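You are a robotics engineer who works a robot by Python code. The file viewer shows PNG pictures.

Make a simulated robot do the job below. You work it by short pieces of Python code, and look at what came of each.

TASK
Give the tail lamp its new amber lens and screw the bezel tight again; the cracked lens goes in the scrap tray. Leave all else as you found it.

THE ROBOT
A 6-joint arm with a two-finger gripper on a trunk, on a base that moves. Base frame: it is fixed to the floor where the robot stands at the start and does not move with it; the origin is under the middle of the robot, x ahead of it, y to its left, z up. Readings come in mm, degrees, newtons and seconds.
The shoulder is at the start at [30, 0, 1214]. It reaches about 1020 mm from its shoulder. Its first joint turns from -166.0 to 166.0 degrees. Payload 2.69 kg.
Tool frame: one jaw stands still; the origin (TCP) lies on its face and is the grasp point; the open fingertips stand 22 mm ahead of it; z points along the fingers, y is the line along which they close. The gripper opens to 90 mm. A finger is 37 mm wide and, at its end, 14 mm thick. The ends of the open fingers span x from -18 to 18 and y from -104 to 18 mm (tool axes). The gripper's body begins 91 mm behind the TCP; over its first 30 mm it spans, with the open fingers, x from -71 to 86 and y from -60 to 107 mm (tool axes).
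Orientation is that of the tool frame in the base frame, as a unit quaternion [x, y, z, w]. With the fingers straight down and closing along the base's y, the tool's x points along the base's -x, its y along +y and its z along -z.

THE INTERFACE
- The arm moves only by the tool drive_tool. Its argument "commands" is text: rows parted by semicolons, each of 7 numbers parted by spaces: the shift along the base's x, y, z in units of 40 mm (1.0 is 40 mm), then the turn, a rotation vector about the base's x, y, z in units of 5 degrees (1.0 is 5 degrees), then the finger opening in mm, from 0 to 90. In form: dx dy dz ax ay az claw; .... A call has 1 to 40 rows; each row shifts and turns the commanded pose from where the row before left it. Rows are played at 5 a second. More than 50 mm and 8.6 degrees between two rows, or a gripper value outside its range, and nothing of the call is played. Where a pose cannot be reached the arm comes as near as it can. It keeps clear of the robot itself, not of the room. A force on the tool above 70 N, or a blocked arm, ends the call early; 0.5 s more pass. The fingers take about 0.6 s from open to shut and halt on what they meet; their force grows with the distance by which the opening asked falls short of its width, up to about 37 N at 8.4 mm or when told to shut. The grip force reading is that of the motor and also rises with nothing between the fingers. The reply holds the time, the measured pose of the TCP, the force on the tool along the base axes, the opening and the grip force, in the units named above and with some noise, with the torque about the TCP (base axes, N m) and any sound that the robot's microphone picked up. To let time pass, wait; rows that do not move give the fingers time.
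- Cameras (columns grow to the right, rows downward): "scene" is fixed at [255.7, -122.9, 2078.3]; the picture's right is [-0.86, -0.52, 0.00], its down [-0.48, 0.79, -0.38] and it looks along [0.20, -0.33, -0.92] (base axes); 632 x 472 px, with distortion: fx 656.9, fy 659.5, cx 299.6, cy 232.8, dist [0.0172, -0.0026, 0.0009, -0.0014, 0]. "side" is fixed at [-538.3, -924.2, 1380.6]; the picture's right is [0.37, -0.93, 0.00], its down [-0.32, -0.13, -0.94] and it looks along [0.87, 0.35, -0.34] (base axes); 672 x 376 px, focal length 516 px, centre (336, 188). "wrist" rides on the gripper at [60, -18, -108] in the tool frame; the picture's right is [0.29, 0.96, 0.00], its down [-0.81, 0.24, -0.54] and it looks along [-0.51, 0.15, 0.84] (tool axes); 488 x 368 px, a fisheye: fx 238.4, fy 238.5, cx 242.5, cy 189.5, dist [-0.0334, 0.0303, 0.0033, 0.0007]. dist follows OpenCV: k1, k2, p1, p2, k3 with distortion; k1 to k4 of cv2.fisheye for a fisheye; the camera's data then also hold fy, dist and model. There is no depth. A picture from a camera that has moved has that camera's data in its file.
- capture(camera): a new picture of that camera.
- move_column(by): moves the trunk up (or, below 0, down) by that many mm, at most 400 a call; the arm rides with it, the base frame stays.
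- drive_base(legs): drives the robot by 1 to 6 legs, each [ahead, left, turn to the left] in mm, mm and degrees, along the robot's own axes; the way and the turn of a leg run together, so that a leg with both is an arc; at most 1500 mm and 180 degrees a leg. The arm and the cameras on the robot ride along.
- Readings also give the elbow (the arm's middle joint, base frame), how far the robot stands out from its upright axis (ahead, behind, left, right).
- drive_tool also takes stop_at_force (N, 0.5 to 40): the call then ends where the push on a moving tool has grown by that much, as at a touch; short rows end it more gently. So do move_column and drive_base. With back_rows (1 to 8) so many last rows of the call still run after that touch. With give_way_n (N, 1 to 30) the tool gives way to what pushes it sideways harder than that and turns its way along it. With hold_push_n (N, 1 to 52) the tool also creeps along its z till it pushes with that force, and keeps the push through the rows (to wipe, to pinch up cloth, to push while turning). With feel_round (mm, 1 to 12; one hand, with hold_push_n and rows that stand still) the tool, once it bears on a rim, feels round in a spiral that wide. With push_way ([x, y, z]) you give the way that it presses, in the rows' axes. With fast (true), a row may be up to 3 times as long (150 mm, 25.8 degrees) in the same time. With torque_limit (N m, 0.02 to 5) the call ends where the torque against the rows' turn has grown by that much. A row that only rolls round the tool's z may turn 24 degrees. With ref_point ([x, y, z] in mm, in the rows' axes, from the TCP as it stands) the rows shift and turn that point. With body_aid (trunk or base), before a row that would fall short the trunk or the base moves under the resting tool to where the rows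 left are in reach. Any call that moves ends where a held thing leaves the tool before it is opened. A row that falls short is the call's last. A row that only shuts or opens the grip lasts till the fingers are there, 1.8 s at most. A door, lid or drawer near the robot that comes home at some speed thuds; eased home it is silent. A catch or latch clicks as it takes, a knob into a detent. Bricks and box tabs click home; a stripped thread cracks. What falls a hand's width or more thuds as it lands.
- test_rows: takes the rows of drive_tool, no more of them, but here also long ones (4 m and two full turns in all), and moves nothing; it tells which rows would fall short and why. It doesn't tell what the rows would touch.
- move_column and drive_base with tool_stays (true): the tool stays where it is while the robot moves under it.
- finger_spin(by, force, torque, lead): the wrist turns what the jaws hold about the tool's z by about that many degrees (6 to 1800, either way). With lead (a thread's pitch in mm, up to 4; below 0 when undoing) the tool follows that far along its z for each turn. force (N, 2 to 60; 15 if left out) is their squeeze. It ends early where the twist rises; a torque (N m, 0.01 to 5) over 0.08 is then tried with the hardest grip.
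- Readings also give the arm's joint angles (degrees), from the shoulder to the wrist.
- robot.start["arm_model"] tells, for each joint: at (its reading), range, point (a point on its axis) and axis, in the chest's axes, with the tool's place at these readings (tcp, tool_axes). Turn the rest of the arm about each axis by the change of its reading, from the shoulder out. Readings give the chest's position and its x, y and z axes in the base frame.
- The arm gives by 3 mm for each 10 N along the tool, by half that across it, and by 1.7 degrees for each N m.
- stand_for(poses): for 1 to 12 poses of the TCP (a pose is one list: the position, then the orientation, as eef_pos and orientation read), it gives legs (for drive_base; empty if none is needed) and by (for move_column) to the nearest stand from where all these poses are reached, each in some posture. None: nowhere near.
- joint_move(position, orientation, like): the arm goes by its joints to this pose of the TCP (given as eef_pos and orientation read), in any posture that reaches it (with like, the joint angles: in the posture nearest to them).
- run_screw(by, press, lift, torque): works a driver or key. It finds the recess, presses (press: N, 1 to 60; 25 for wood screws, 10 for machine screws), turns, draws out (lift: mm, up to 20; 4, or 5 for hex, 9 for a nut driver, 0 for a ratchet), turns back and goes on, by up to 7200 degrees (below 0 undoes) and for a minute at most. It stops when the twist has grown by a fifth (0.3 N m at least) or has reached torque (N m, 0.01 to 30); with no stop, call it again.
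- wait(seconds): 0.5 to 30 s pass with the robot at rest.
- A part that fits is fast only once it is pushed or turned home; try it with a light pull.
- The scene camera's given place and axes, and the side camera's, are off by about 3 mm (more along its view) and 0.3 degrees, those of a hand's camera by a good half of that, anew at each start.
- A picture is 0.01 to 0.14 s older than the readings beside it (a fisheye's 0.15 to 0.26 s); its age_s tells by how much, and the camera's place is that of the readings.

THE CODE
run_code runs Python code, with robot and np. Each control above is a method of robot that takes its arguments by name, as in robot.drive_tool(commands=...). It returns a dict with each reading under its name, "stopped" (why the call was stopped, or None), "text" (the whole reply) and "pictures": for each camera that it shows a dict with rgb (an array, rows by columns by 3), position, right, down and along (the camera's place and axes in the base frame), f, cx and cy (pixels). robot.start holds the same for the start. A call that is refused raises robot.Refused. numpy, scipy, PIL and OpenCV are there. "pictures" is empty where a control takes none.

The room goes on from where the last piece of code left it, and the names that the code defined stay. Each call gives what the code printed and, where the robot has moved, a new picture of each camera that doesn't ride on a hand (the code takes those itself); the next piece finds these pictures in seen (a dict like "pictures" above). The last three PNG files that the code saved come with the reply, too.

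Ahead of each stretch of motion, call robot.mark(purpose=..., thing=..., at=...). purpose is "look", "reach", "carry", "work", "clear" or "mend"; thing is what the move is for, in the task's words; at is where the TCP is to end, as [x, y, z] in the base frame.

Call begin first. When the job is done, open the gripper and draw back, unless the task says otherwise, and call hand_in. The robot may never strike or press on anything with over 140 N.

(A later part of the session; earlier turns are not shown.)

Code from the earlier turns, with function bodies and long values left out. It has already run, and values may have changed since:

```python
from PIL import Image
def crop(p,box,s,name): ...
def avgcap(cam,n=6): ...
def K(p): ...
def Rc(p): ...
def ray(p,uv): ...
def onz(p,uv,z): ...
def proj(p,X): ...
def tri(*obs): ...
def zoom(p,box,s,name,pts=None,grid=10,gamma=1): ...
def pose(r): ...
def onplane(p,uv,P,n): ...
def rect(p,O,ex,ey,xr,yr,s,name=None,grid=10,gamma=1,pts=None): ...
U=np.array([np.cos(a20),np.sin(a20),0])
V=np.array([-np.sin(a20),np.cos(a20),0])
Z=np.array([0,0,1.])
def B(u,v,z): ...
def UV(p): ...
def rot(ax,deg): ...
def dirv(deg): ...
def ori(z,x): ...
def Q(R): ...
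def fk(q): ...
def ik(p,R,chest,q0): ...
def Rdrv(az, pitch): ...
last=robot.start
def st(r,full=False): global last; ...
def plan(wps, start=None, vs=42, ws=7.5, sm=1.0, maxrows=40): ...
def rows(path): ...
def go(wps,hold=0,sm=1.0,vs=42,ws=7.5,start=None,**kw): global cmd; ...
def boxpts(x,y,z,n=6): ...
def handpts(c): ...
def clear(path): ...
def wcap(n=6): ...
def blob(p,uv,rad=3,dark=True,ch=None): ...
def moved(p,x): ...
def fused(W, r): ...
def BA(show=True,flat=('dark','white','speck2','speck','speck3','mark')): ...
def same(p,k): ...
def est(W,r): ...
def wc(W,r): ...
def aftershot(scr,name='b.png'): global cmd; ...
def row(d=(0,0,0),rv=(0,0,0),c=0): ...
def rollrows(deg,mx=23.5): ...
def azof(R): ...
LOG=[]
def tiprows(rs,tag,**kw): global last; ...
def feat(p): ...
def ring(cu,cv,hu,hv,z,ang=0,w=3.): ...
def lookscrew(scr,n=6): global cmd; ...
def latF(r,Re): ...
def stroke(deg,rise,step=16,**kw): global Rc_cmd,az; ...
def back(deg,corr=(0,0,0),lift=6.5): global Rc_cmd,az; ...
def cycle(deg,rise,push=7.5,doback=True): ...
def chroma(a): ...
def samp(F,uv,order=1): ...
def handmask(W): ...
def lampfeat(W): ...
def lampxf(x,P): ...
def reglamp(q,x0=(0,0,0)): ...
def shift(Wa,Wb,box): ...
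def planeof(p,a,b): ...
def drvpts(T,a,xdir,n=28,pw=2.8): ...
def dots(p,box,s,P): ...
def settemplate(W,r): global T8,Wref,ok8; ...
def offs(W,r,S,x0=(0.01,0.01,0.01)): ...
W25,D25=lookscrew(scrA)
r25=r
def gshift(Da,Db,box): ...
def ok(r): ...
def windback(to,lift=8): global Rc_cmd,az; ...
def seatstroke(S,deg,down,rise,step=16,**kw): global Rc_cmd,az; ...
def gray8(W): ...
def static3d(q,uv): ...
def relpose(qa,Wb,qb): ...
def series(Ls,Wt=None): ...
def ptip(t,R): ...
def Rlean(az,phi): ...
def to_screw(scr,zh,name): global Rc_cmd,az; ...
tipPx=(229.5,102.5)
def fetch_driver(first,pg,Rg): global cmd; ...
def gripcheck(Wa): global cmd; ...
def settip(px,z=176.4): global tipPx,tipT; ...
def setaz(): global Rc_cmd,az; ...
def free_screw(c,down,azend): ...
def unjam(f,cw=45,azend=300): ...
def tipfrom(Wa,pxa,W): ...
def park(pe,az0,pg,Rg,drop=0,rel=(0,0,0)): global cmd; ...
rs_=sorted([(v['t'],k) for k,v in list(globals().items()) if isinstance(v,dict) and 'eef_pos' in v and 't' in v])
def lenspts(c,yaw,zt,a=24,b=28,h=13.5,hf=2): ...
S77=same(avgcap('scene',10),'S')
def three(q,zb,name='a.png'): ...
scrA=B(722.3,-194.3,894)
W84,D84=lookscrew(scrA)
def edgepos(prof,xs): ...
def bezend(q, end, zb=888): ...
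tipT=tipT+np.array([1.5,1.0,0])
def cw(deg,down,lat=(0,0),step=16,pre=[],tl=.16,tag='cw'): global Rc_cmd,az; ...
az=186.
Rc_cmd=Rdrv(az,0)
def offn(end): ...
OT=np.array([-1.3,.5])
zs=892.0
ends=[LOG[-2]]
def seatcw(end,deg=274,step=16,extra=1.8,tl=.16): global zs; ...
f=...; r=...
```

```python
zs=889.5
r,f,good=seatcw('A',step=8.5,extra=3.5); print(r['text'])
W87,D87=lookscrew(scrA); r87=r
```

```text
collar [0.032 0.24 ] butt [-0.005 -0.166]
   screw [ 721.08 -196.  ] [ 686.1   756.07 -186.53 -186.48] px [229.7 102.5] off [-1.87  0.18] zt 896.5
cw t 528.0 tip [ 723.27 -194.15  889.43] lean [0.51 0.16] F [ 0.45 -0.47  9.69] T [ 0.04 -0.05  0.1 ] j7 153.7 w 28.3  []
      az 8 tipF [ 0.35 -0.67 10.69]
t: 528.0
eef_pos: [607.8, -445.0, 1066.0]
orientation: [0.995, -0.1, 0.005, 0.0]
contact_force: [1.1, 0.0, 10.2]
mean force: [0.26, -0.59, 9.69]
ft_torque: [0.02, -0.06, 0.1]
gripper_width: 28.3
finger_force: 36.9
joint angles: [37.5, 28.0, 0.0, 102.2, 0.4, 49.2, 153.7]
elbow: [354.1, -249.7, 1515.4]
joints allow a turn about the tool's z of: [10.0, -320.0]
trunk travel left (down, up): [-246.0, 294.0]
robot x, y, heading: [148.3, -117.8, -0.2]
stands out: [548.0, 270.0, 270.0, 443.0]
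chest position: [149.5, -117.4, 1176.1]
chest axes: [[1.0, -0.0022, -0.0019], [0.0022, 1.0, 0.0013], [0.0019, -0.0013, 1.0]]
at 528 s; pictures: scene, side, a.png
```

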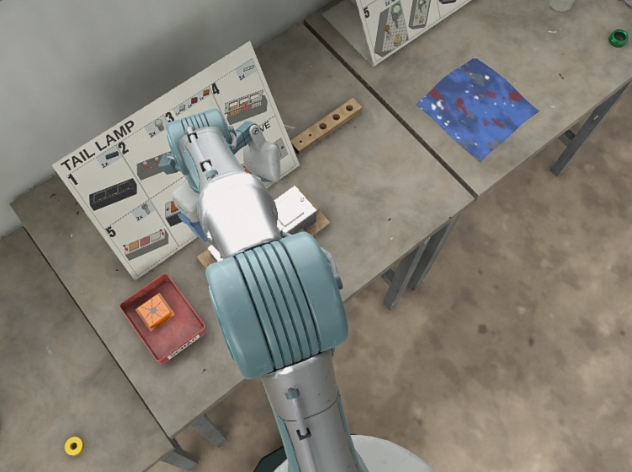

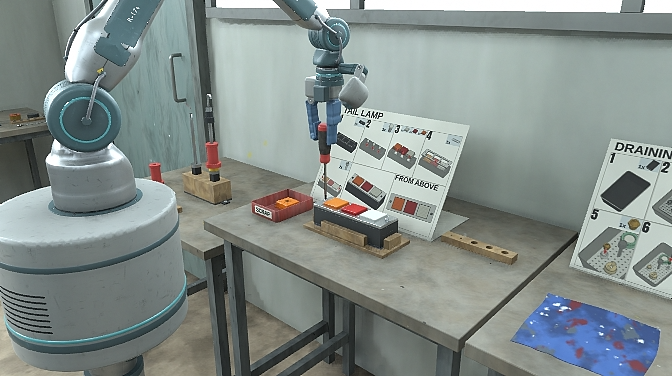

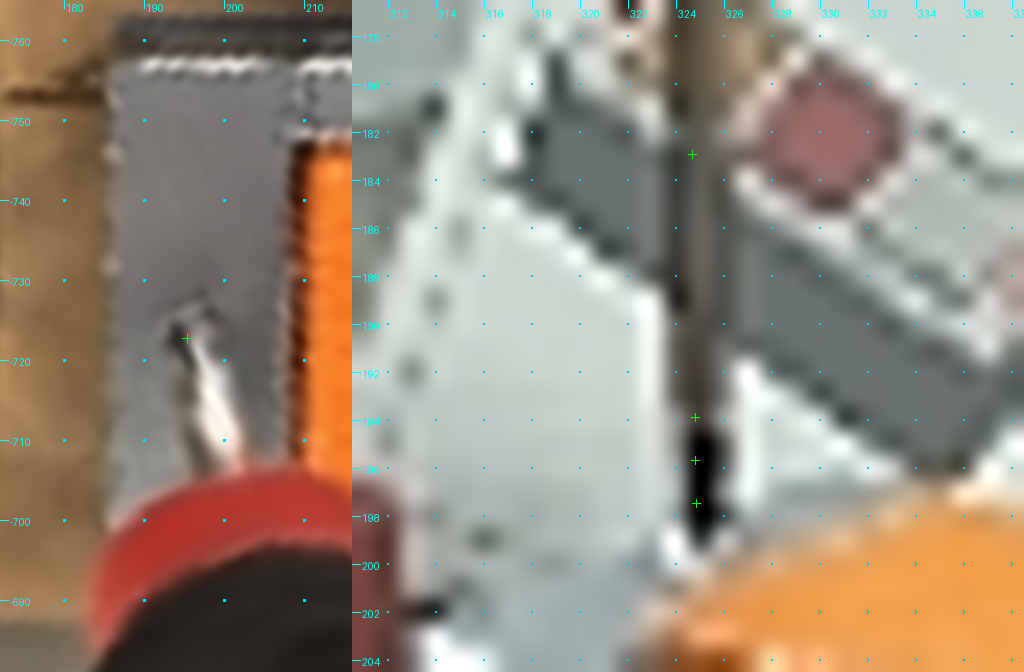

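```python
r=tiprows([row(-Z*.3,-Z*3)]*5+[row()]*2,'tight',torque_limit=.25); f=setaz(); ends.append(LOG[-1]); series(ends[-4:])
print([robot.capture(camera='wrist').get('ft_torque') for i in range(4)])
```

```text
tight t 530.3 tip [ 723.82 -194.88  889.61] lean [0.1  0.16] F [-0.65 -0.52 12.9 ] T [0.11 0.08 0.27] j7 168.3 w 28.3  []
   az -6.1 tipF [-0.66 -0.56 13.9 ]
cw 503.5 [ 723.28 -194.19  890.98] 75 0.0 F 0.5 butt [ 0. -0.] collar [ 0. -0.]
cw 515.6 [ 723.08 -194.24  890.28] 75 0.022 F 4.9 butt [0.   0.01] collar [-0.1   0.01]
cw 528.0 [ 723.04 -194.21  889.8 ] 75 0.037 F 10.7 butt [0.   0.07] collar [-0.12 -0.  ]
tight 530.3 [ 724.44 -195.18  888.96] 63 0.571 F 13.9 butt [-0.06  0.08] collar [-0.06 -0.11]
[None, None, None, None]
at 530 s; pictures: scene, side
```

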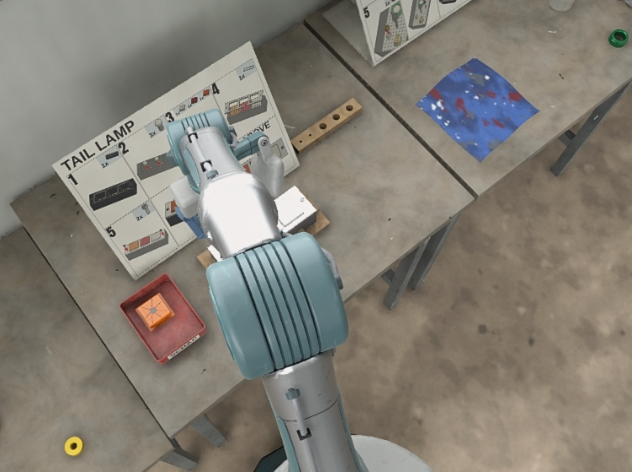

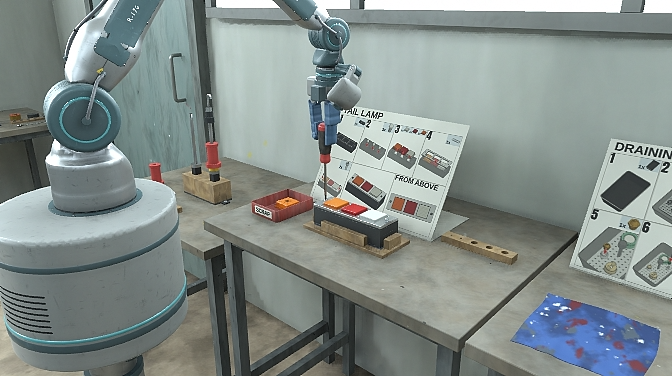

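```python
r=tiprows([row(Z*.8,Z*2)]*2,'ease'); f=setaz(); assert ok(r)
if r['ft_torque'][2]<.14:
    r=windback(90,5+.4*f[2]); assert ok(r)
    W88,D88=lookscrew(scrA-Z*3.5); r88=r
    for W_,r_ in ((W25,r25),(LOG[46][4],LOG[46][3]),(W88,r88)):
        q_=wc(W_,r_); p_,R_=est(W_,r_); s,o=bezend(q_,'A'); px=tipfrom(W84,tipPx,W_); t=UV(onz(q_,px,(p_+R_@tipT)[2])); print(s.round(2),o,px.round(1),'off',(t[:2]-s).round(2),'F',UV(latF(r_,R_)),t[2])
```

```text
ease t 531.0 tip [ 723.12 -194.65  889.6 ] lean [-0.03  0.11] F [ 0.43 -0.59 10.2 ] T [-0.06  0.05 -0.02] j7 165.4 w 28.3  []
   az -3.0 tipF [-0.4  -1.28 11.2 ]
back t 533.2 tip [ 723.06 -193.57  893.94] lean [-0.25  0.34] F [-0.13  0.06 -1.1 ] T [ 0.02 -0.    0.  ] j7 73.9 w 28.3  []
collar [3.592 0.488] butt [ 0.313 -0.828]
[ 722.31 -193.62] [ 687.09  757.52 -185.12 -183.12] [235.5 103.5] off [6.5  1.42] F [-0.27  0.28  5.  ] 890.66
collar [2.864 1.256] butt [ 0.396 -0.616]
[ 723.12 -194.  ] [ 687.96  758.29 -184.48 -184.52] [234.2 104.6] off [6.62 0.92] F [ 0.18 -0.27  6.06] 893.52
collar [-5.552  0.584] butt [ 0.097 -0.216]
[ 723.31 -192.46] [ 688.18  758.45 -183.08 -182.84] [219.9 103.1] off [-9.87 -6.49] F [-0.09  0.11 -0.1 ] 893.94
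at 533 s; pictures: scene, side, a.png
```

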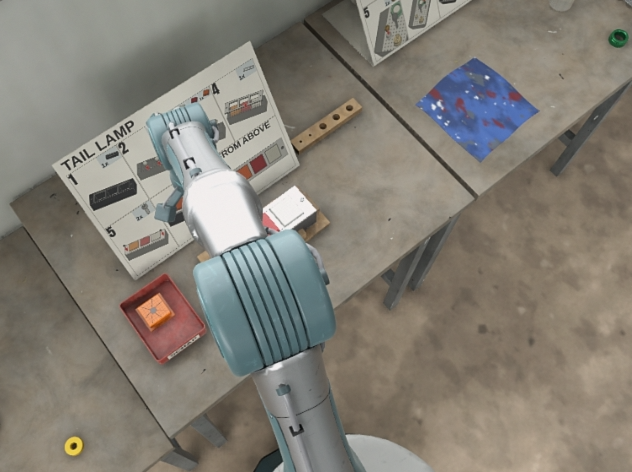

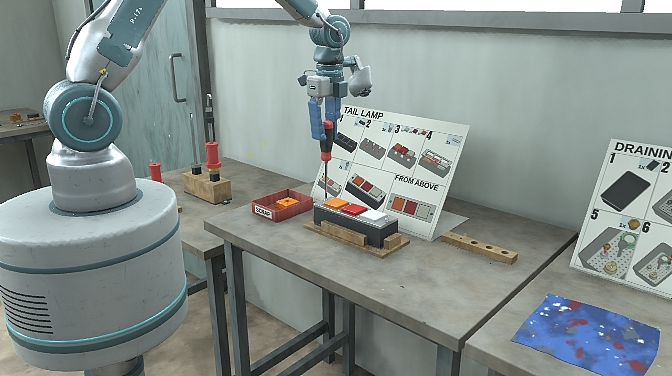

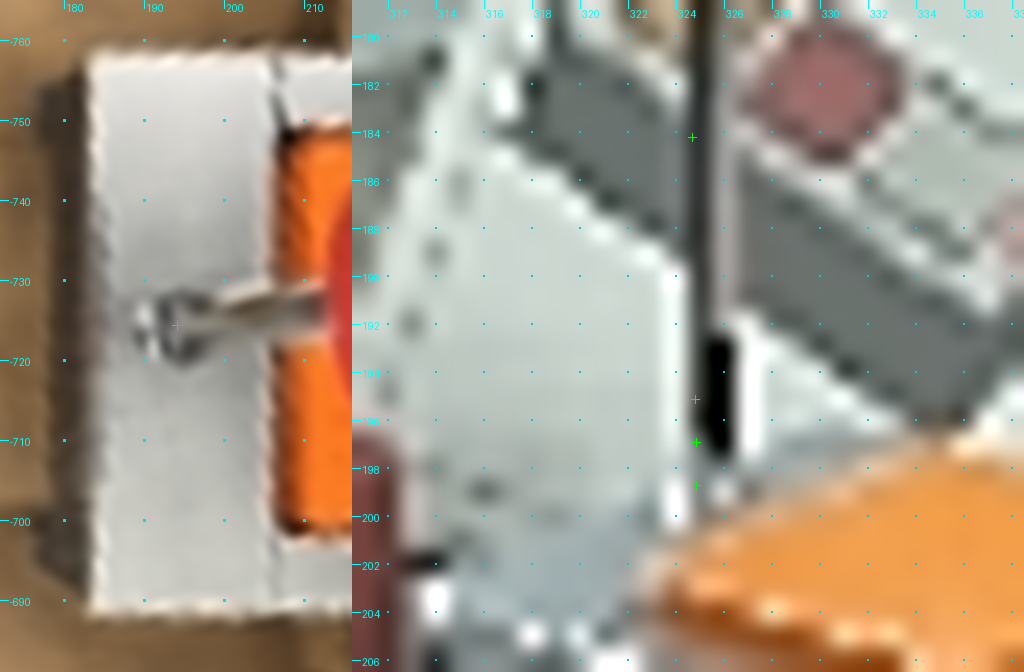

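```python
oo=[]
for W_,r_,px in ((W25,r25,(230.8,101.7)),(LOG[46][4],LOG[46][3],(229.3,102.9)),(W88,r88,(229.7,102.5))):
    q_=wc(W_,r_); p_,R_=est(W_,r_); s,o=bezend(q_,'A'); t=UV(onz(q_,px,(p_+R_@tipT)[2])); oo.append(t[:2]-s); print(oo[-1])
c=oo[1]*.5-oo[2]; print(c); assert np.linalg.norm(c)<3.5
r=tiprows([row(B(c[0],c[1],-.3)),row(-Z*3),row(-Z*3,-Z*1),row(-Z*2,-Z*1),row()],'seat'); f=setaz()
```

```text
[ 0.603 -0.28 ]
[ 0.547 -0.812]
[ 1.328 -2.474]
[-1.055  2.068]
seat t 534.2 tip [ 720.01 -193.69  889.11] lean [-0.24 -0.18] F [-0.5  -1.25  5.3 ] T [-0.14  0.06  0.03] j7 76.3 w 28.3  []
   az 88.6 tipF [ 0.16 -0.83  6.3 ]
at 534 s; pictures: scene, side
```

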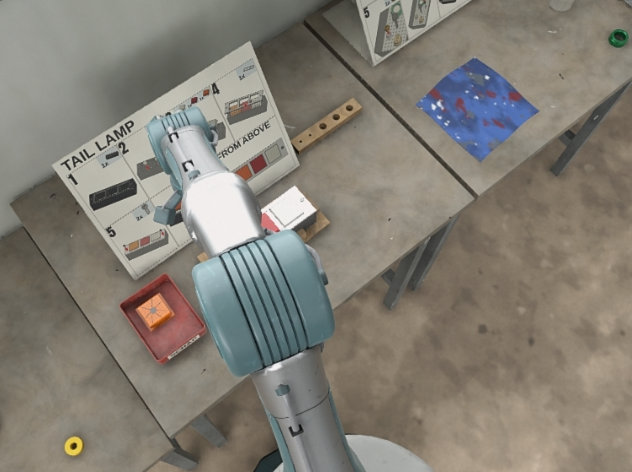

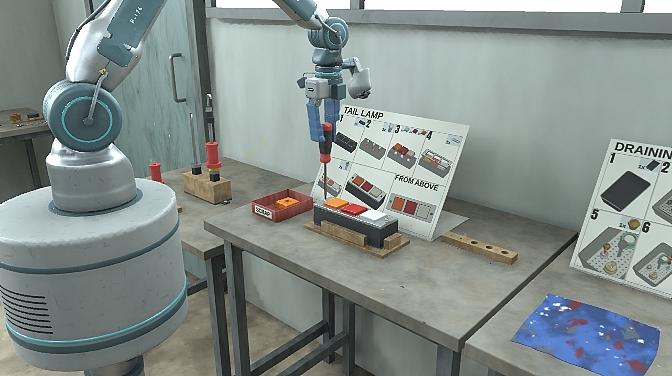

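```python
r=tiprows([row(-Z*1.6-V*.5,-Z*1),row(-Z*1.4,-Z*2)]+[row(rv=-Z*2)]*3+[row(rv=-Z*1.3)]*4+[row()],'tight',torque_limit=.38); f=setaz(); print(r['text'])
```

```text
tight t 537.5 tip [ 721.05 -193.69  889.2 ] lean [-0.44  0.09] F [-0.32  0.31 14.7 ] T [-0.    0.24  0.32] j7 89.5 w 28.3  []
   az 74.7 tipF [-0.1  -0.45 15.7 ]
t: 537.5
eef_pos: [625.2, -438.8, 1065.1]
orientation: [0.888, 0.459, -0.002, -0.004]
contact_force: [-0.2, 0.4, 14.7]
ft_torque: [0.08, 0.23, 0.32]
gripper_width: 28.3
finger_force: 36.9
joint angles: [35.7, 29.7, 0.0, 99.3, 0.0, 51.4, 89.5]
elbow: [368.2, -255.3, 1512.4]
joints allow a turn about the tool's z of: [80.0, -260.0]
trunk travel left (down, up): [-246.0, 294.0]
robot x, y, heading: [148.3, -117.8, -0.2]
stands out: [583.0, 270.0, 270.0, 448.0]
chest position: [149.0, -118.9, 1175.9]
chest axes: [[1.0, -0.0022, -0.0018], [0.0022, 1.0, 0.0012], [0.0018, -0.0012, 1.0]]
at 537 s; pictures: scene, side
```

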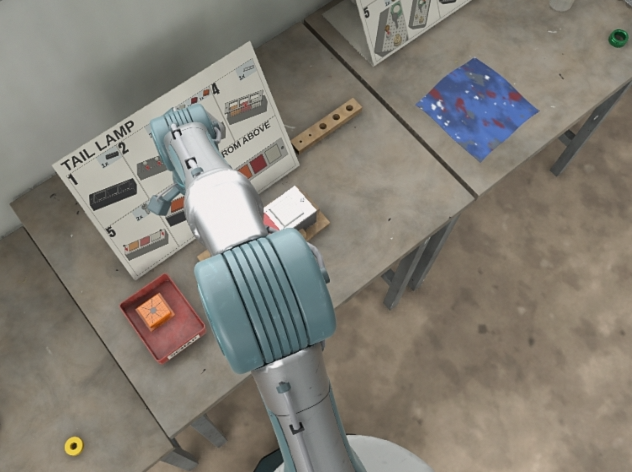

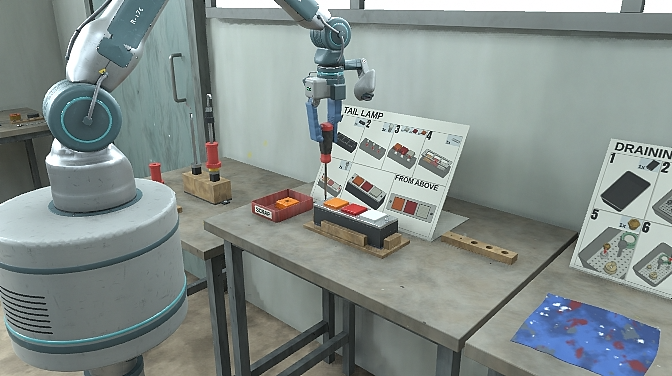

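```python
r=tiprows([row(-Z*.2,-Z*1.5)]*3+[row()],'tight',torque_limit=.15); f=setaz(); print([l for l in r['text'].split('\n')][4:8],r['text'].split('\n')[-2:]); assert 27<r['gripper_width']<30 and r['ft_torque'][2]>.28
r=tiprows([row(Z*1.2,Z*2.2)]*2,'ease'); f=setaz(); assert ok(r) and abs(r['ft_torque'][2])<.14
W=wcap(2); pe,Re=est(W,r); cmd=(pe-Z*f[2]*.3,Re,0); a0=az
az=282.; Rv=Rdrv(az,0); scrW=B(721,-392,894); pv=ptip(B(721.2,-392.3,900.5),Rv)
wp=[(pe+Z*18,Re,0,9),(ptip(B(716,-290,918),Rdrv(180,0)),Rdrv(180,0)),(pv+Z*10,Rv),(pv,Rv,0,8)]
path=plan(wp,ws=14); print(clear(path)); print([UV(p+R@tipT).round().astype(int).tolist() for p,R,c in path[::2]])
t=robot.test_rows(commands='; '.join(rows(path)))['text']; assert 'every row' in t,t
robot.mark(purpose='carry',thing='screwdriver',at=list(pv))
r89=go(wp,ws=14,fast=True); Rc_cmd=Rv; assert ok(r89)
o,zt,W89=offn('W'); lookscrew(scrW);
```

```text
tight t 538.4 tip [ 721.79 -193.7   889.1 ] lean [-0.22  0.58] F [ 0.62  0.33 16.6 ] T [0.17 0.19 0.31] j7 92.9 w 28.3  []
   az 70.5 tipF [ 0.35  0.35 17.6 ]
['ft_torque: [0.22, 0.12, 0.31]', 'gripper_width: 28.3', 'finger_force: 37.0', 'joint angles: [36.2, 29.7, 0.0, 99.4, 0.6, 51.2, 92.9]'] ['chest position: [149.1, -118.8, 1176.0]', 'chest axes: [[1.0, -0.0021, -0.0018], [0.0021, 1.0, 0.0011], [0.0018, -0.0011, 1.0]]']
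ease t 539.1 tip [ 721.42 -193.4   888.92] lean [-0.27 -0.46] F [ 0.74 -1.44 10.8 ] T [-0.2   0.09 -0.02] j7 91.1 w 28.3  []
   az 73.8 tipF [ 0.45 -1.48 11.8 ]
[93, 93, 99, 106, 114, 120, 117, 119, 128, 143, 166, 194, 191, 181, 174, 169, 166, 167, 169, 167, 164, 163]
[[721, -193, 885], [721, -193, 894], [720, -201, 908], [715, -228, 911], [714, -254, 913], [715, -277, 916], [718, -302, 917], [722, -332, 915], [724, -359, 913], [723, -384, 911], [721, -392, 902]]
t 543.8 uvz [ 703.87 -397.11 1075.6 ] z [ 0.    -0.012 -1.   ] x [ 0.207 -0.978  0.011] F [-0.15  0.69 -1.  ] T [-0.01 -0.    0.04] w 28.3 ff 36.8 stop None
    joint angles: [54.7, 35.0, 0.0, 87.9, -0.6, 56.4, -136.5]
    joints allow a turn about the tool's z of: [310.0, -30.0]
   rows 21 err [-1.29 -2.05 -1.3 ] [-0.67 -0.02 -0.03]
collar [0.584 0.512] butt [-0.097 -0.124]
   screw [ 720.08 -392.85] [ 685.02  755.14 -402.23 -402.48] px [230.7 102.9] off [-3.07 -2.55] zt 899.0
at 544 s; pictures: scene, side, a.png
```

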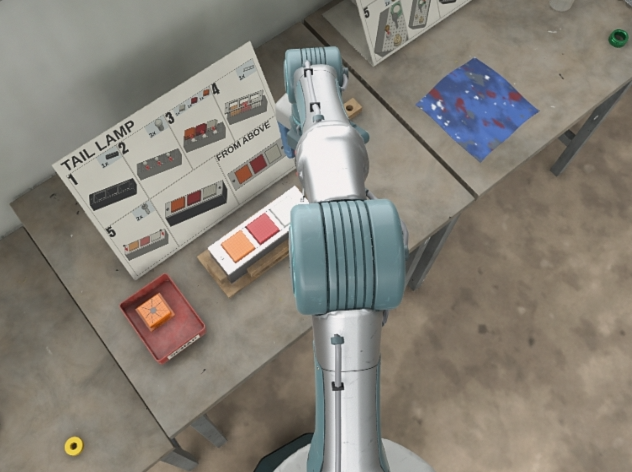

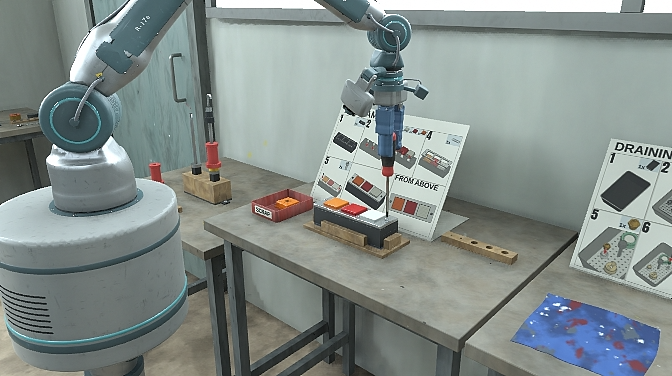

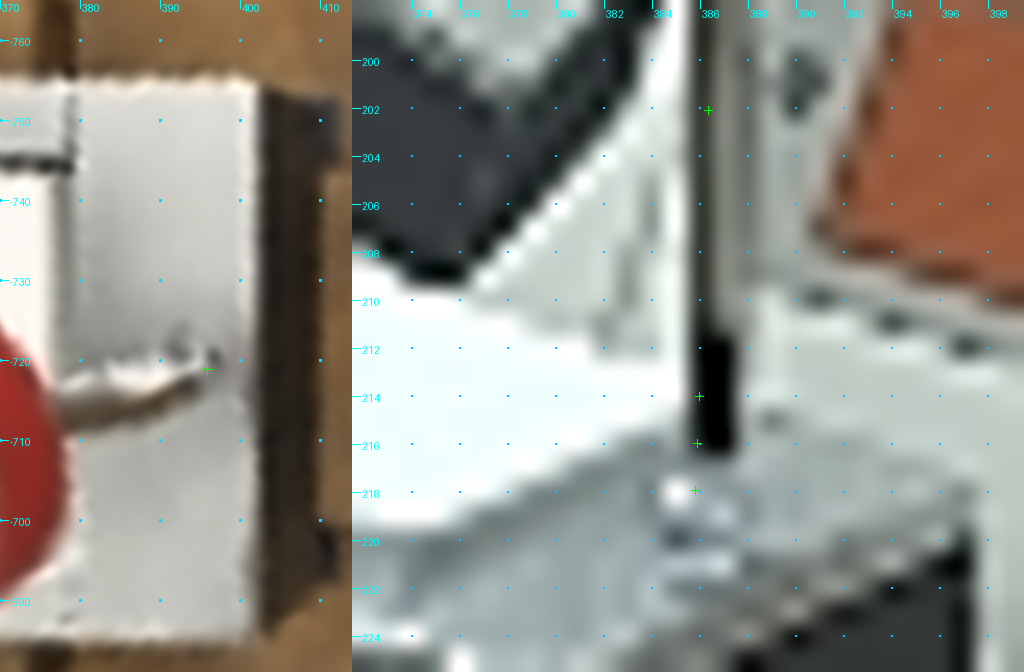

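```python
OT=np.array([-1.8,0.]); zs=892.9
robot.mark(purpose='work',thing='bezel screw',at=list(cmd[0]-Z*7))
r=tiprows([row(B(1.2,2.6,-.7),U*.3),row(-Z*2.5),row(-Z*2.5),row(-Z*2.3),row(rv=-Z*4)]+[row(-Z*.05,-Z*8)]*12+[row()],'cw',torque_limit=.16); f=setaz()
z=(LOG[-1][1]+LOG[-1][2]@tipT)[2]
if ok(r) and z<894:
    az=182.; r,f=cw(174,.4+(6-f[2])*.15,UV(f)[:2]*.6); ends=[LOG[-1]]; zs=(LOG[-1][1]+LOG[-1][2]@tipT)[2]
W90,D90=lookscrew(scrW)
ims=[]
for W_ in (W84,W89,W87,W90):
    zoom(W_,(170,105,255,235),4,'w.png',grid=0); ims.append(np.array(Image.open('w.png')))
Image.fromarray(np.hstack(ims)).save('w.png')
```

```text
cw t 545.7 tip [ 721.7  -393.    892.84] lean [ 0.02 -0.48] F [-0.09 -0.35 -0.9 ] T [-0.02 -0.01  0.02] j7 -130.2 w 28.3 stopped in row 6: the torque grew by the amount asked; the commanded pose is now the measured one []
   az 275.9 tipF [ 0.12 -0.08  0.1 ]
at 546 s; pictures: scene, side, a.png, w.png
```

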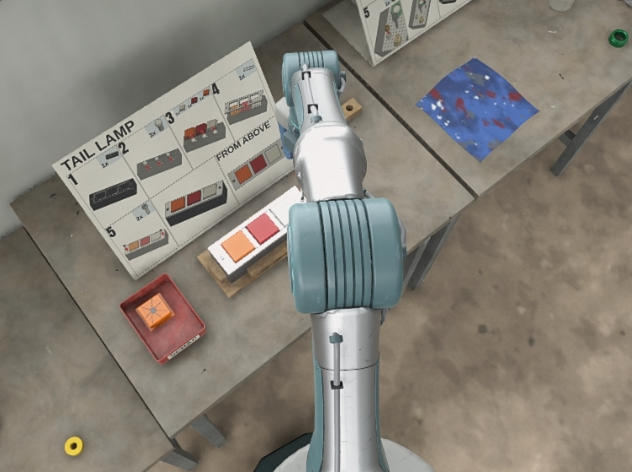

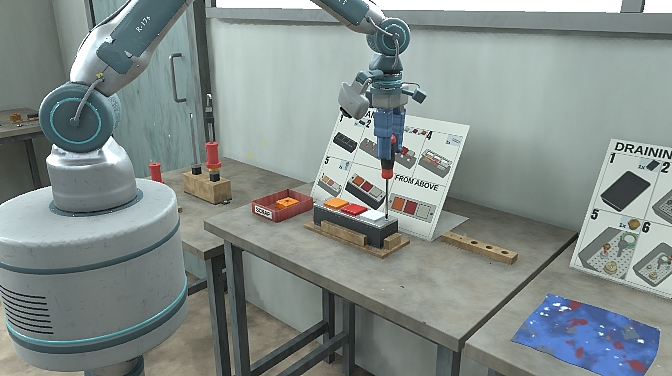

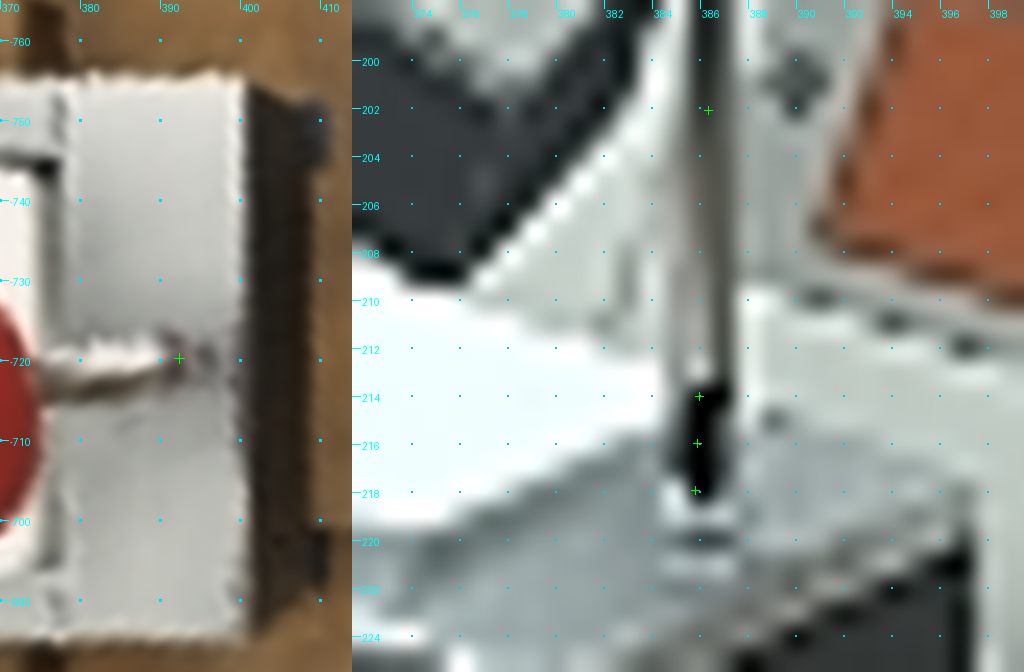

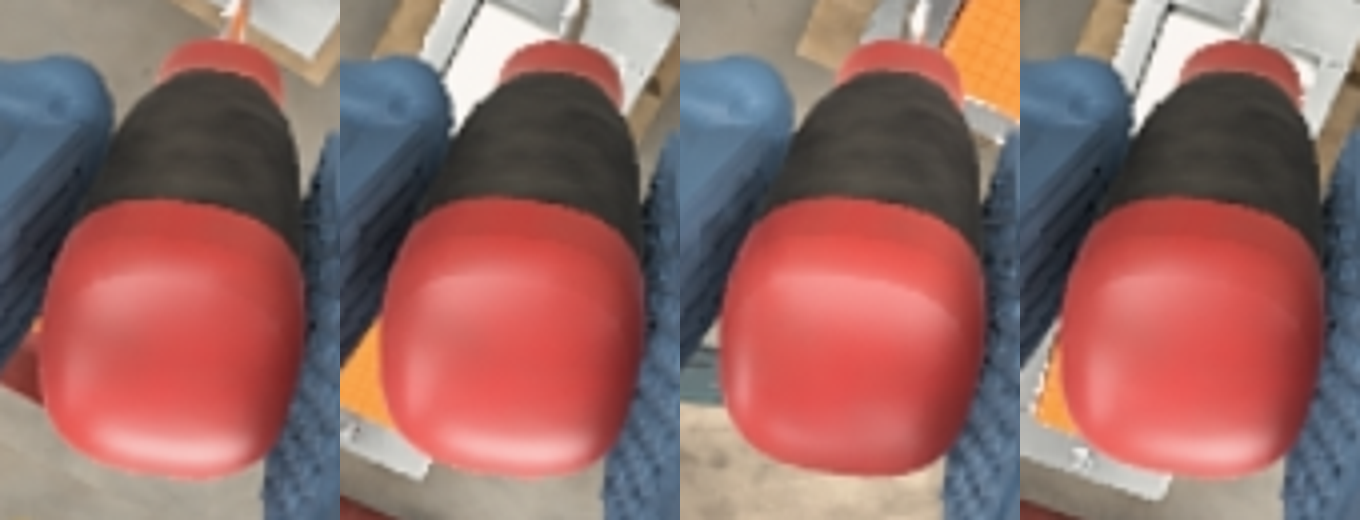

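```python
r=tiprows([row(-Z*1.2),row(-Z*.8,-Z*3)]+[row(-Z*.03,-Z*5)]*8,'cw',torque_limit=.16); f=setaz()
z=(LOG[-1][1]+LOG[-1][2]@tipT)[2]
if ok(r) and z<894 and r['ft_torque'][2]<.08:
    r,f=cw(az-8,.5+(6-f[2])*.15,UV(f)[:2]*.6); ends=[LOG[-1]]; zs=(LOG[-1][1]+LOG[-1][2]@tipT)[2]
```

```text
cw t 548.1 tip [ 719.76 -393.16  891.87] lean [-0.36 -0.9 ] F [-0.45 -0.8   3.6 ] T [-0.14  0.07 -0.02] j7 -85.6 w 28.3  []
   az 232.9 tipF [-0.61 -0.57  4.6 ]
cw t 551.9 tip [ 721.23 -391.38  891.57] lean [0.21 0.62] F [-0.69  1.42  1.58] T [0.28 0.03 0.02] j7 136.2 w 28.3  []
      az 8.0 tipF [-0.16  1.43  2.58]
at 552 s; pictures: scene, side
```

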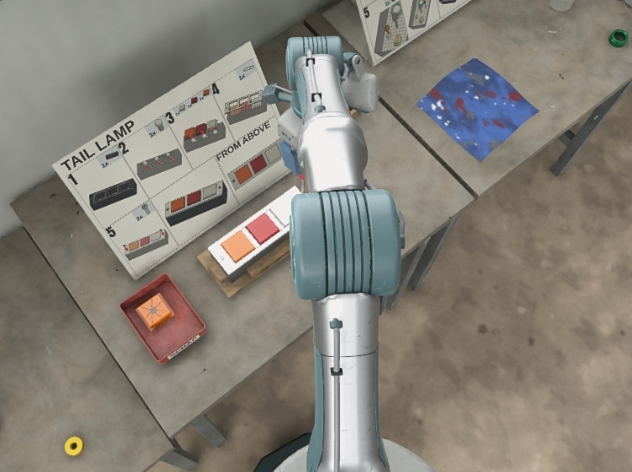

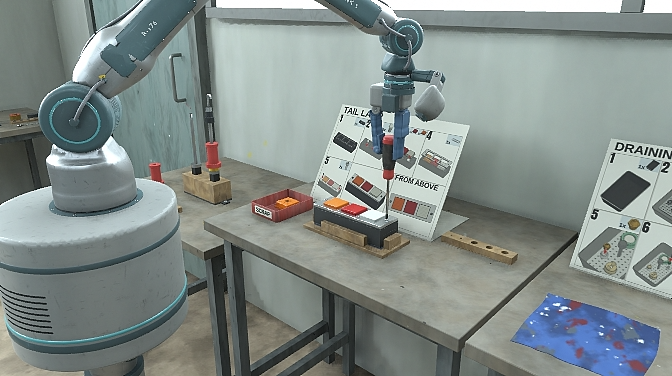

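```python
for i in range(4):
    r=windback(282,5+.4*f[2]); assert ok(r)
    r,f,good=seatcw('W',extra=2.2)
    if not(ok(r) and good): break
series(ends); print(zs)
```

```text
back t 555.8 tip [ 719.36 -395.11  896.54] lean [ 0.16 -0.78] F [ 0.85  0.31 -0.3 ] T [0.02 0.03 0.02] j7 -136.2 w 28.3  []
collar [0.528 0.592] butt [-0.092 -0.161]
   screw [ 719.56 -391.66] [ 684.56  754.57 -401.1  -401.22] px [230.6 103.1] off [-3.29 -2.32] zt 896.5
cw t 560.6 tip [ 723.09 -389.73  891.1 ] lean [0.5  0.35] F [-0.7  -0.88  3.7 ] T [-0.09  0.17  0.  ] j7 136.8 w 28.3  []
      az 8 tipF [-0.94 -0.87  4.7 ]
back t 564.4 tip [ 723.41 -393.12  895.45] lean [ 0.15 -0.55] F [ 0.03  0.22 -1.4 ] T [0.02 0.02 0.04] j7 -136.1 w 28.3  []
collar [0.416 0.688] butt [-0.078 -0.225]
   screw [ 720.3  -392.59] [ 685.31  755.29 -402.16 -402.01] px [230.4 103.3] off [0.05 1.13] zt 895.4
cw t 569.3 tip [ 722.81 -391.76  890.36] lean [0.73 0.05] F [-0.32 -0.7   4.08] T [-0.1   0.04 -0.02] j7 137.0 w 28.3  []
      az 8 tipF [-0.2  -0.94  5.08]
back t 573.2 tip [ 720.83 -393.5   896.1 ] lean [ 0.18 -0.76] F [ 0.46 -0.68 -0.7 ] T [ 0.03  0.01 -0.02] j7 -136.0 w 28.3  []
collar [0.432 0.768] butt [-0.078 -0.239]
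   screw [ 720.01 -393.21] [ 685.07  754.96 -402.68 -402.74] px [230.4 103.5] off [-2.29  1.39] zt 896.1
cw t 578.0 tip [ 723.35 -390.64  890.38] lean [0.33 0.25] F [0.31 0.05 3.33] T [0.1  0.04 0.  ] j7 136.3 w 28.3  []
      az 8 tipF [-0.2   0.28  4.33]
back t 582.1 tip [ 721.02 -393.6   894.16] lean [ 0.05 -0.64] F [ 0.47 -1.   -1.3 ] T [ 0.02 -0.02  0.  ] j7 -136.6 w 28.3  []
collar [0.44  0.768] butt [-0.078 -0.225]
   screw [ 719.77 -391.72] [ 684.84  754.71 -401.24 -401.21] px [230.4 103.4] off [-1.94 -0.19] zt 894.2
cw t 586.9 tip [ 722.6  -390.71  889.24] lean [0.36 0.52] F [-0.88  1.31 -0.87] T [0.15 0.05 0.05] j7 136.3 w 28.3  []
      az 8 tipF [-0.34  0.93  0.13]
cw 551.9 [ 721.23 -391.38  891.57] 26 0.0 F 2.6 butt [ 0. -0.] collar [ 0. -0.]
cw 560.6 [ 721.77 -390.97  891.01] 26 0.035 F 4.7 butt [-0.   -0.11] collar [-0.31  0.21]
cw 569.3 [ 721.84 -391.05  890.5 ] 26 0.034 F 5.1 butt [ 0.02 -0.13] collar [-0.04  0.19]
cw 578.0 [ 721.95 -391.06  889.82] 26 0.048 F 4.3 butt [ 0.03 -0.12] collar [0.   0.19]
cw 586.9 [ 722.09 -391.07  889.44] 26 0.034 F 0.1 butt [ 0.   -0.14] collar [-0.01  0.23]
889.3545068937967
at 587 s; pictures: scene, side
```

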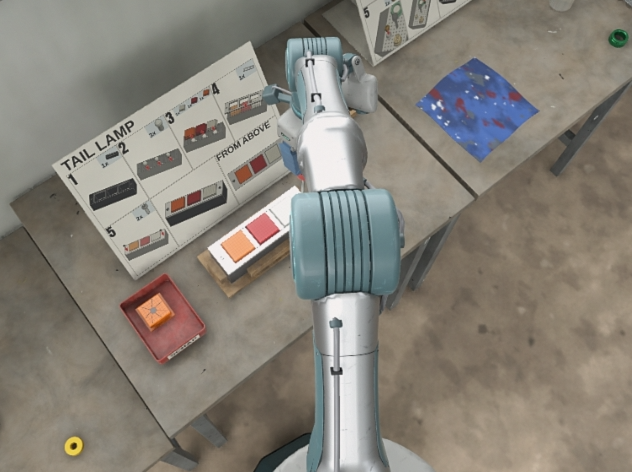

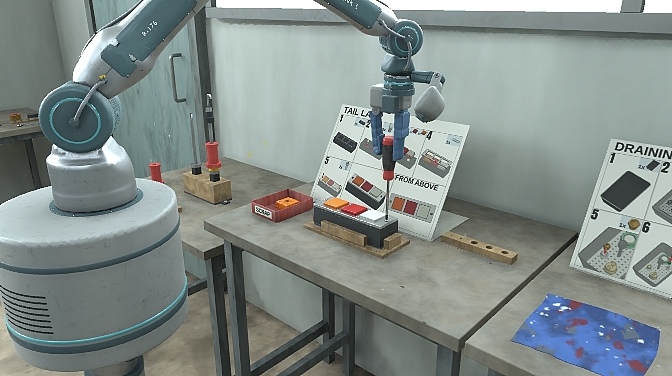

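```python
r=windback(282,5.5+.4*f[2]); assert ok(r)
r,f,good=seatcw('W',step=8.5,extra=4.3); print(good); series(ends[-3:])
```

```text
back t 590.8 tip [ 721.55 -395.19  895.2 ] lean [ 0.26 -0.79] F [-0.21 -0.29 -0.7 ] T [ 0.03  0.02 -0.01] j7 -136.6 w 28.3  []
collar [0.456 0.784] butt [-0.092 -0.225]
   screw [ 720.08 -392.03] [ 685.04  755.12 -401.39 -401.67] px [230.5 103.5] off [-1.82 -1.41] zt 895.2
cw t 594.8 tip [ 717.86 -393.31  889.29] lean [-0.89 -0.05] F [0.27 0.42 0.1 ] T [ 0.11 -0.01 -0.01] j7 -24.1 w 28.3 stopped in row 18: the torque grew by the amount asked; the commanded pose is now the measured one []
   az 172.2 tipF [0.09 0.63 1.1 ]
True
cw 578.0 [ 723.35 -390.64  890.38] 29 0.0 F 4.3 butt [ 0. -0.] collar [ 0. -0.]
cw 586.9 [ 723.6  -390.63  890.01] 29 0.054 F 0.1 butt [-0.02 -0.02] collar [-0.01  0.04]
cw 594.8 [ 715.36 -375.74  866.31] 29 8.97 F 1.1 butt [ 0.15 -0.09] collar [-0.64  0.18]
at 595 s; pictures: scene, side
```

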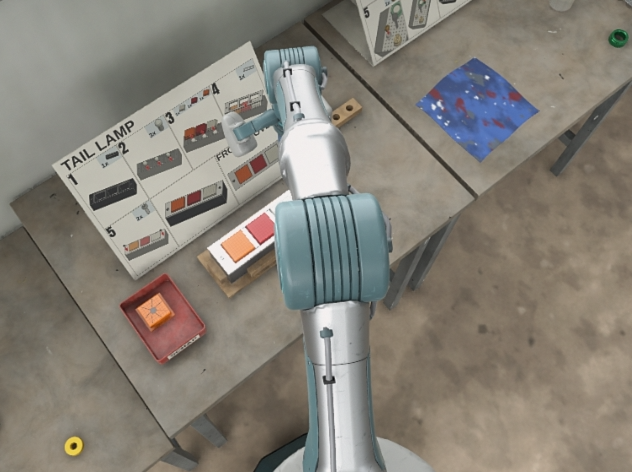

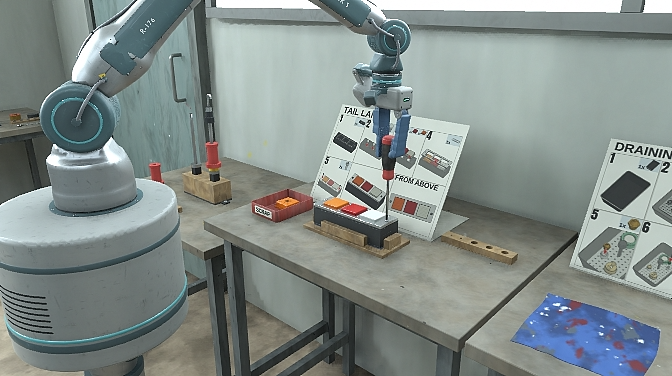

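```python
r=tiprows([row(-Z*2.5),row(-Z*2.5)]+[row(rv=-Z*2)]*5+[row()],'tight',torque_limit=.36); f=setaz()
if ok(r) and r['ft_torque'][2]<.33:
    d=float(np.clip((.36-r['ft_torque'][2])/.0095,4,14)); n=int(np.ceil(d/2))
    r=tiprows([row(-Z*np.clip(16-f[2],0,9)*.3/n,-Z*d/n)]*n+[row()],'tight',torque_limit=float(.42-r['ft_torque'][2])); f=setaz()
print(r['text'])
```

```text
tight t 597.3 tip [ 717.08 -392.94  888.94] lean [-1.24 -0.01] F [-0.33  0.62 10.4 ] T [-0.04  0.08  0.22] j7 -14.2 w 28.3  []
   az 162.6 tipF [-0.12  0.67 11.4 ]
tight t 599.8 tip [ 718.18 -390.89  888.65] lean [-0.88 -0.16] F [ 0.09  0.35 13.2 ] T [-0.02  0.08  0.29] j7 -0.5 w 28.3  []
   az 148.8 tipF [ 0.24  0.9  14.2 ]
t: 599.8
eef_pos: [556.1, -603.6, 1064.8]
orientation: [0.432, 0.902, -0.002, -0.007]
contact_force: [0.2, 0.3, 13.2]
ft_torque: [0.01, 0.08, 0.29]
gripper_width: 28.3
finger_force: 37.2
joint angles: [51.9, 37.9, 0.0, 84.5, -0.7, 58.1, -0.5]
elbow: [348.4, -337.1, 1473.6]
joints allow a turn about the tool's z of: [170.0, -170.0]
trunk travel left (down, up): [-246.0, 294.0]
robot x, y, heading: [148.3, -117.8, -0.2]
stands out: [541.0, 270.0, 270.0, 549.0]
chest position: [149.9, -119.2, 1176.7]
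chest axes: [[1.0, -0.0022, -0.0017], [0.0022, 1.0, 0.0016], [0.0017, -0.0016, 1.0]]
at 600 s; pictures: scene, side
```

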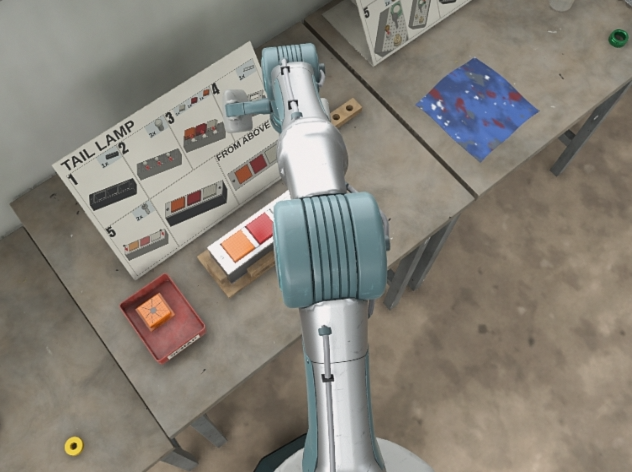

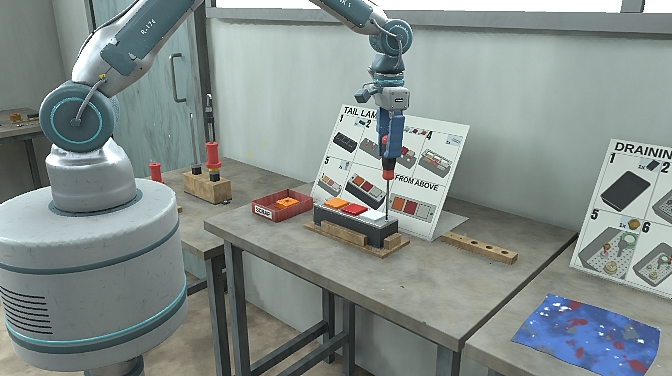

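```python
r=tiprows([row(rv=Z*2)]*2,'ease'); f=setaz()
r=tiprows([row(rv=Z*2)]*9,'try',torque_limit=.17); f=setaz()
```

```text
ease t 600.6 tip [ 717.67 -392.36  889.58] lean [-1.14  0.17] F [ 0.66  1.41 13.1 ] T [ 0.06  0.16 -0.02] j7 -3.8 w 28.3  []
   az 151.9 tipF [-0.28  1.36 14.1 ]
try t 602.3 tip [ 717.85 -392.83  889.04] lean [-1.77 -0.39] F [ 0.11 -0.6  -1.3 ] T [-0.03 -0.04 -0.01] j7 -11.9 w 28.3 stopped in row 7: the torque grew by the amount asked; the commanded pose is now the measured one []
   az 161.0 tipF [ 0.21 -0.28 -0.3 ]
at 602 s; pictures: scene, side
```

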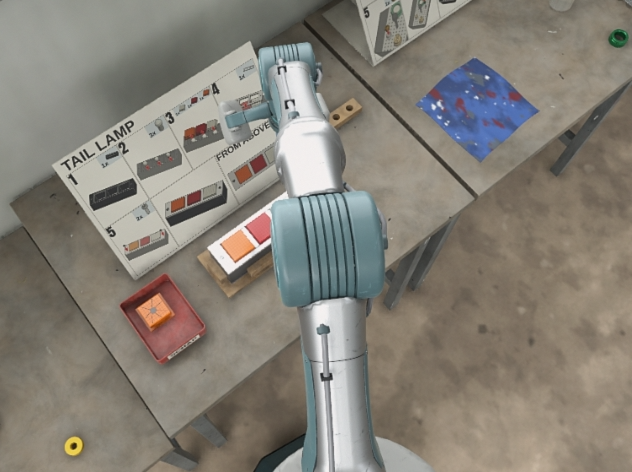

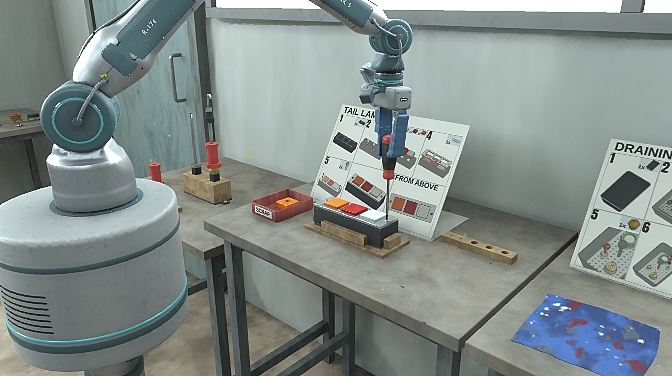

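```python
r=tiprows([row(-Z*3,-Z*1),row(-Z*3,-Z*3)]+[row(rv=-Z*2.4)]*6+[row()],'tight',torque_limit=.42); f=setaz(); print(r['text'])
for k in ['place_R','pick_p','pick_R','pq','place_p']:
    if k in globals(): print(k,UV(globals()[k]) if np.ndim(globals()[k])==1 else globals()[k])
for t_,k in rs_:
    v=globals()[k]
    if t_<=60: print(k,t_,UV(v['eef_pos']).round(1),'z',UV(pose(v)[1][:,2]),'x',UV(pose(v)[1][:,0]),'F',UV(v.get('mean force',v['contact_force'])).round(1),'w',v['gripper_width'])
S0=same(robot.start['pictures']['scene'],'S')
Image.fromarray(np.asarray(S0['rgb']).astype(np.uint8)).resize((1264,944),Image.BICUBIC).save('s.png')
rect(S0,B(0,0,835),-V,-U,(-110,90),(-1110,-800),3,'a.png',grid=20)
rect(S77,B(0,0,835),-V,-U,(520,700),(-780,-490),3,'d.png',grid=20)
```

```text
tight t 604.9 tip [ 718.38 -392.05  889.05] lean [-1.6  -0.12] F [-0.23  1.51 14.5 ] T [0.   0.26 0.36] j7 5.7 w 28.3  []
   az 143.0 tipF [-0.59  1.04 15.5 ]
t: 604.9
eef_pos: [559.9, -607.4, 1065.4]
orientation: [0.477, 0.879, -0.003, -0.014]
contact_force: [0.3, 1.5, 14.5]
ft_torque: [0.09, 0.24, 0.36]
gripper_width: 28.3
finger_force: 36.8
joint angles: [51.6, 38.9, 0.0, 82.9, -1.1, 59.5, 5.7]
elbow: [350.7, -339.8, 1465.9]
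joints allow a turn about the tool's z of: [160.0, -170.0]
trunk travel left (down, up): [-246.0, 294.0]
robot x, y, heading: [148.3, -117.8, -0.2]
stands out: [545.0, 270.0, 270.0, 552.0]
chest position: [149.4, -118.0, 1176.6]
chest axes: [[1.0, -0.0022, -0.0017], [0.0022, 1.0, 0.0015], [0.0016, -0.0015, 1.0]]
place_R [[ 0.905 -0.342 -0.254]
 [-0.329 -0.94   0.093]
 [-0.271 -0.    -0.963]]
pick_p [1008.76   36.61  844.77]
pick_R [[-0.868  0.431  0.249]
 [ 0.414  0.903 -0.119]
 [-0.276  0.    -0.961]]
pq [ 570.98 -606.5   844.6 ]
place_p [ 570.11 -607.66  845.6 ]
r1 1.9 [ 538.8 -295.1 1055.5] z [-0. -0. -1.] x [-0.94 -0.34  0.  ] F [-0.1 -0.4 -1.1] w 90.0
r2 7.0 [993.6  48.  898.5] z [ 0.34 -0.03 -0.94] x [-0.94  0.09 -0.34] F [-0.9  0.2  0.7] w 51.9
r3 8.1 [1007.3   36.5  844.4] z [ 0.28 -0.03 -0.96] x [-0.96  0.09 -0.28] F [-1.4 -0.8  4.3] w 48.2
r4 9.0 [1008.    36.6  844.4] z [ 0.27 -0.02 -0.96] x [-0.96  0.1  -0.27] F [-2.   0.1  2.4] w 32.2
r5 16.6 [ 568.6 -606.8  855.8] z [-0.27 -0.   -0.96] x [ 0.96  0.   -0.27] F [ 0.3  0.1 -0.7] w 32.2
r6 23.6 [ 558.9 -610.5  843.5] z [ 1. -0. -0.] x [0. 0. 1.] F [-0.1  0.5 -0.3] w 50.1
r7 25.5 [ 554.7 -609.2  839.1] z [ 1.    0.   -0.06] x [ 0.06 -0.    1.  ] F [-0.1  1.4  2.1] w 32.6
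r8 29.5 [ 730.3 -407.7 1080.6] z [-0. -0. -1.] x [ 0.94  0.35 -0.  ] F [0.6 1.1 0. ] w 32.6
r9 31.1 [ 730.9 -409.5 1072.9] z [-0. -0. -1.] x [ 0.94  0.34 -0.  ] F [ 0.7 -0.8 -1.3] w 32.6
at 605 s; pictures: scene, side, s.png, a.png, d.png
```

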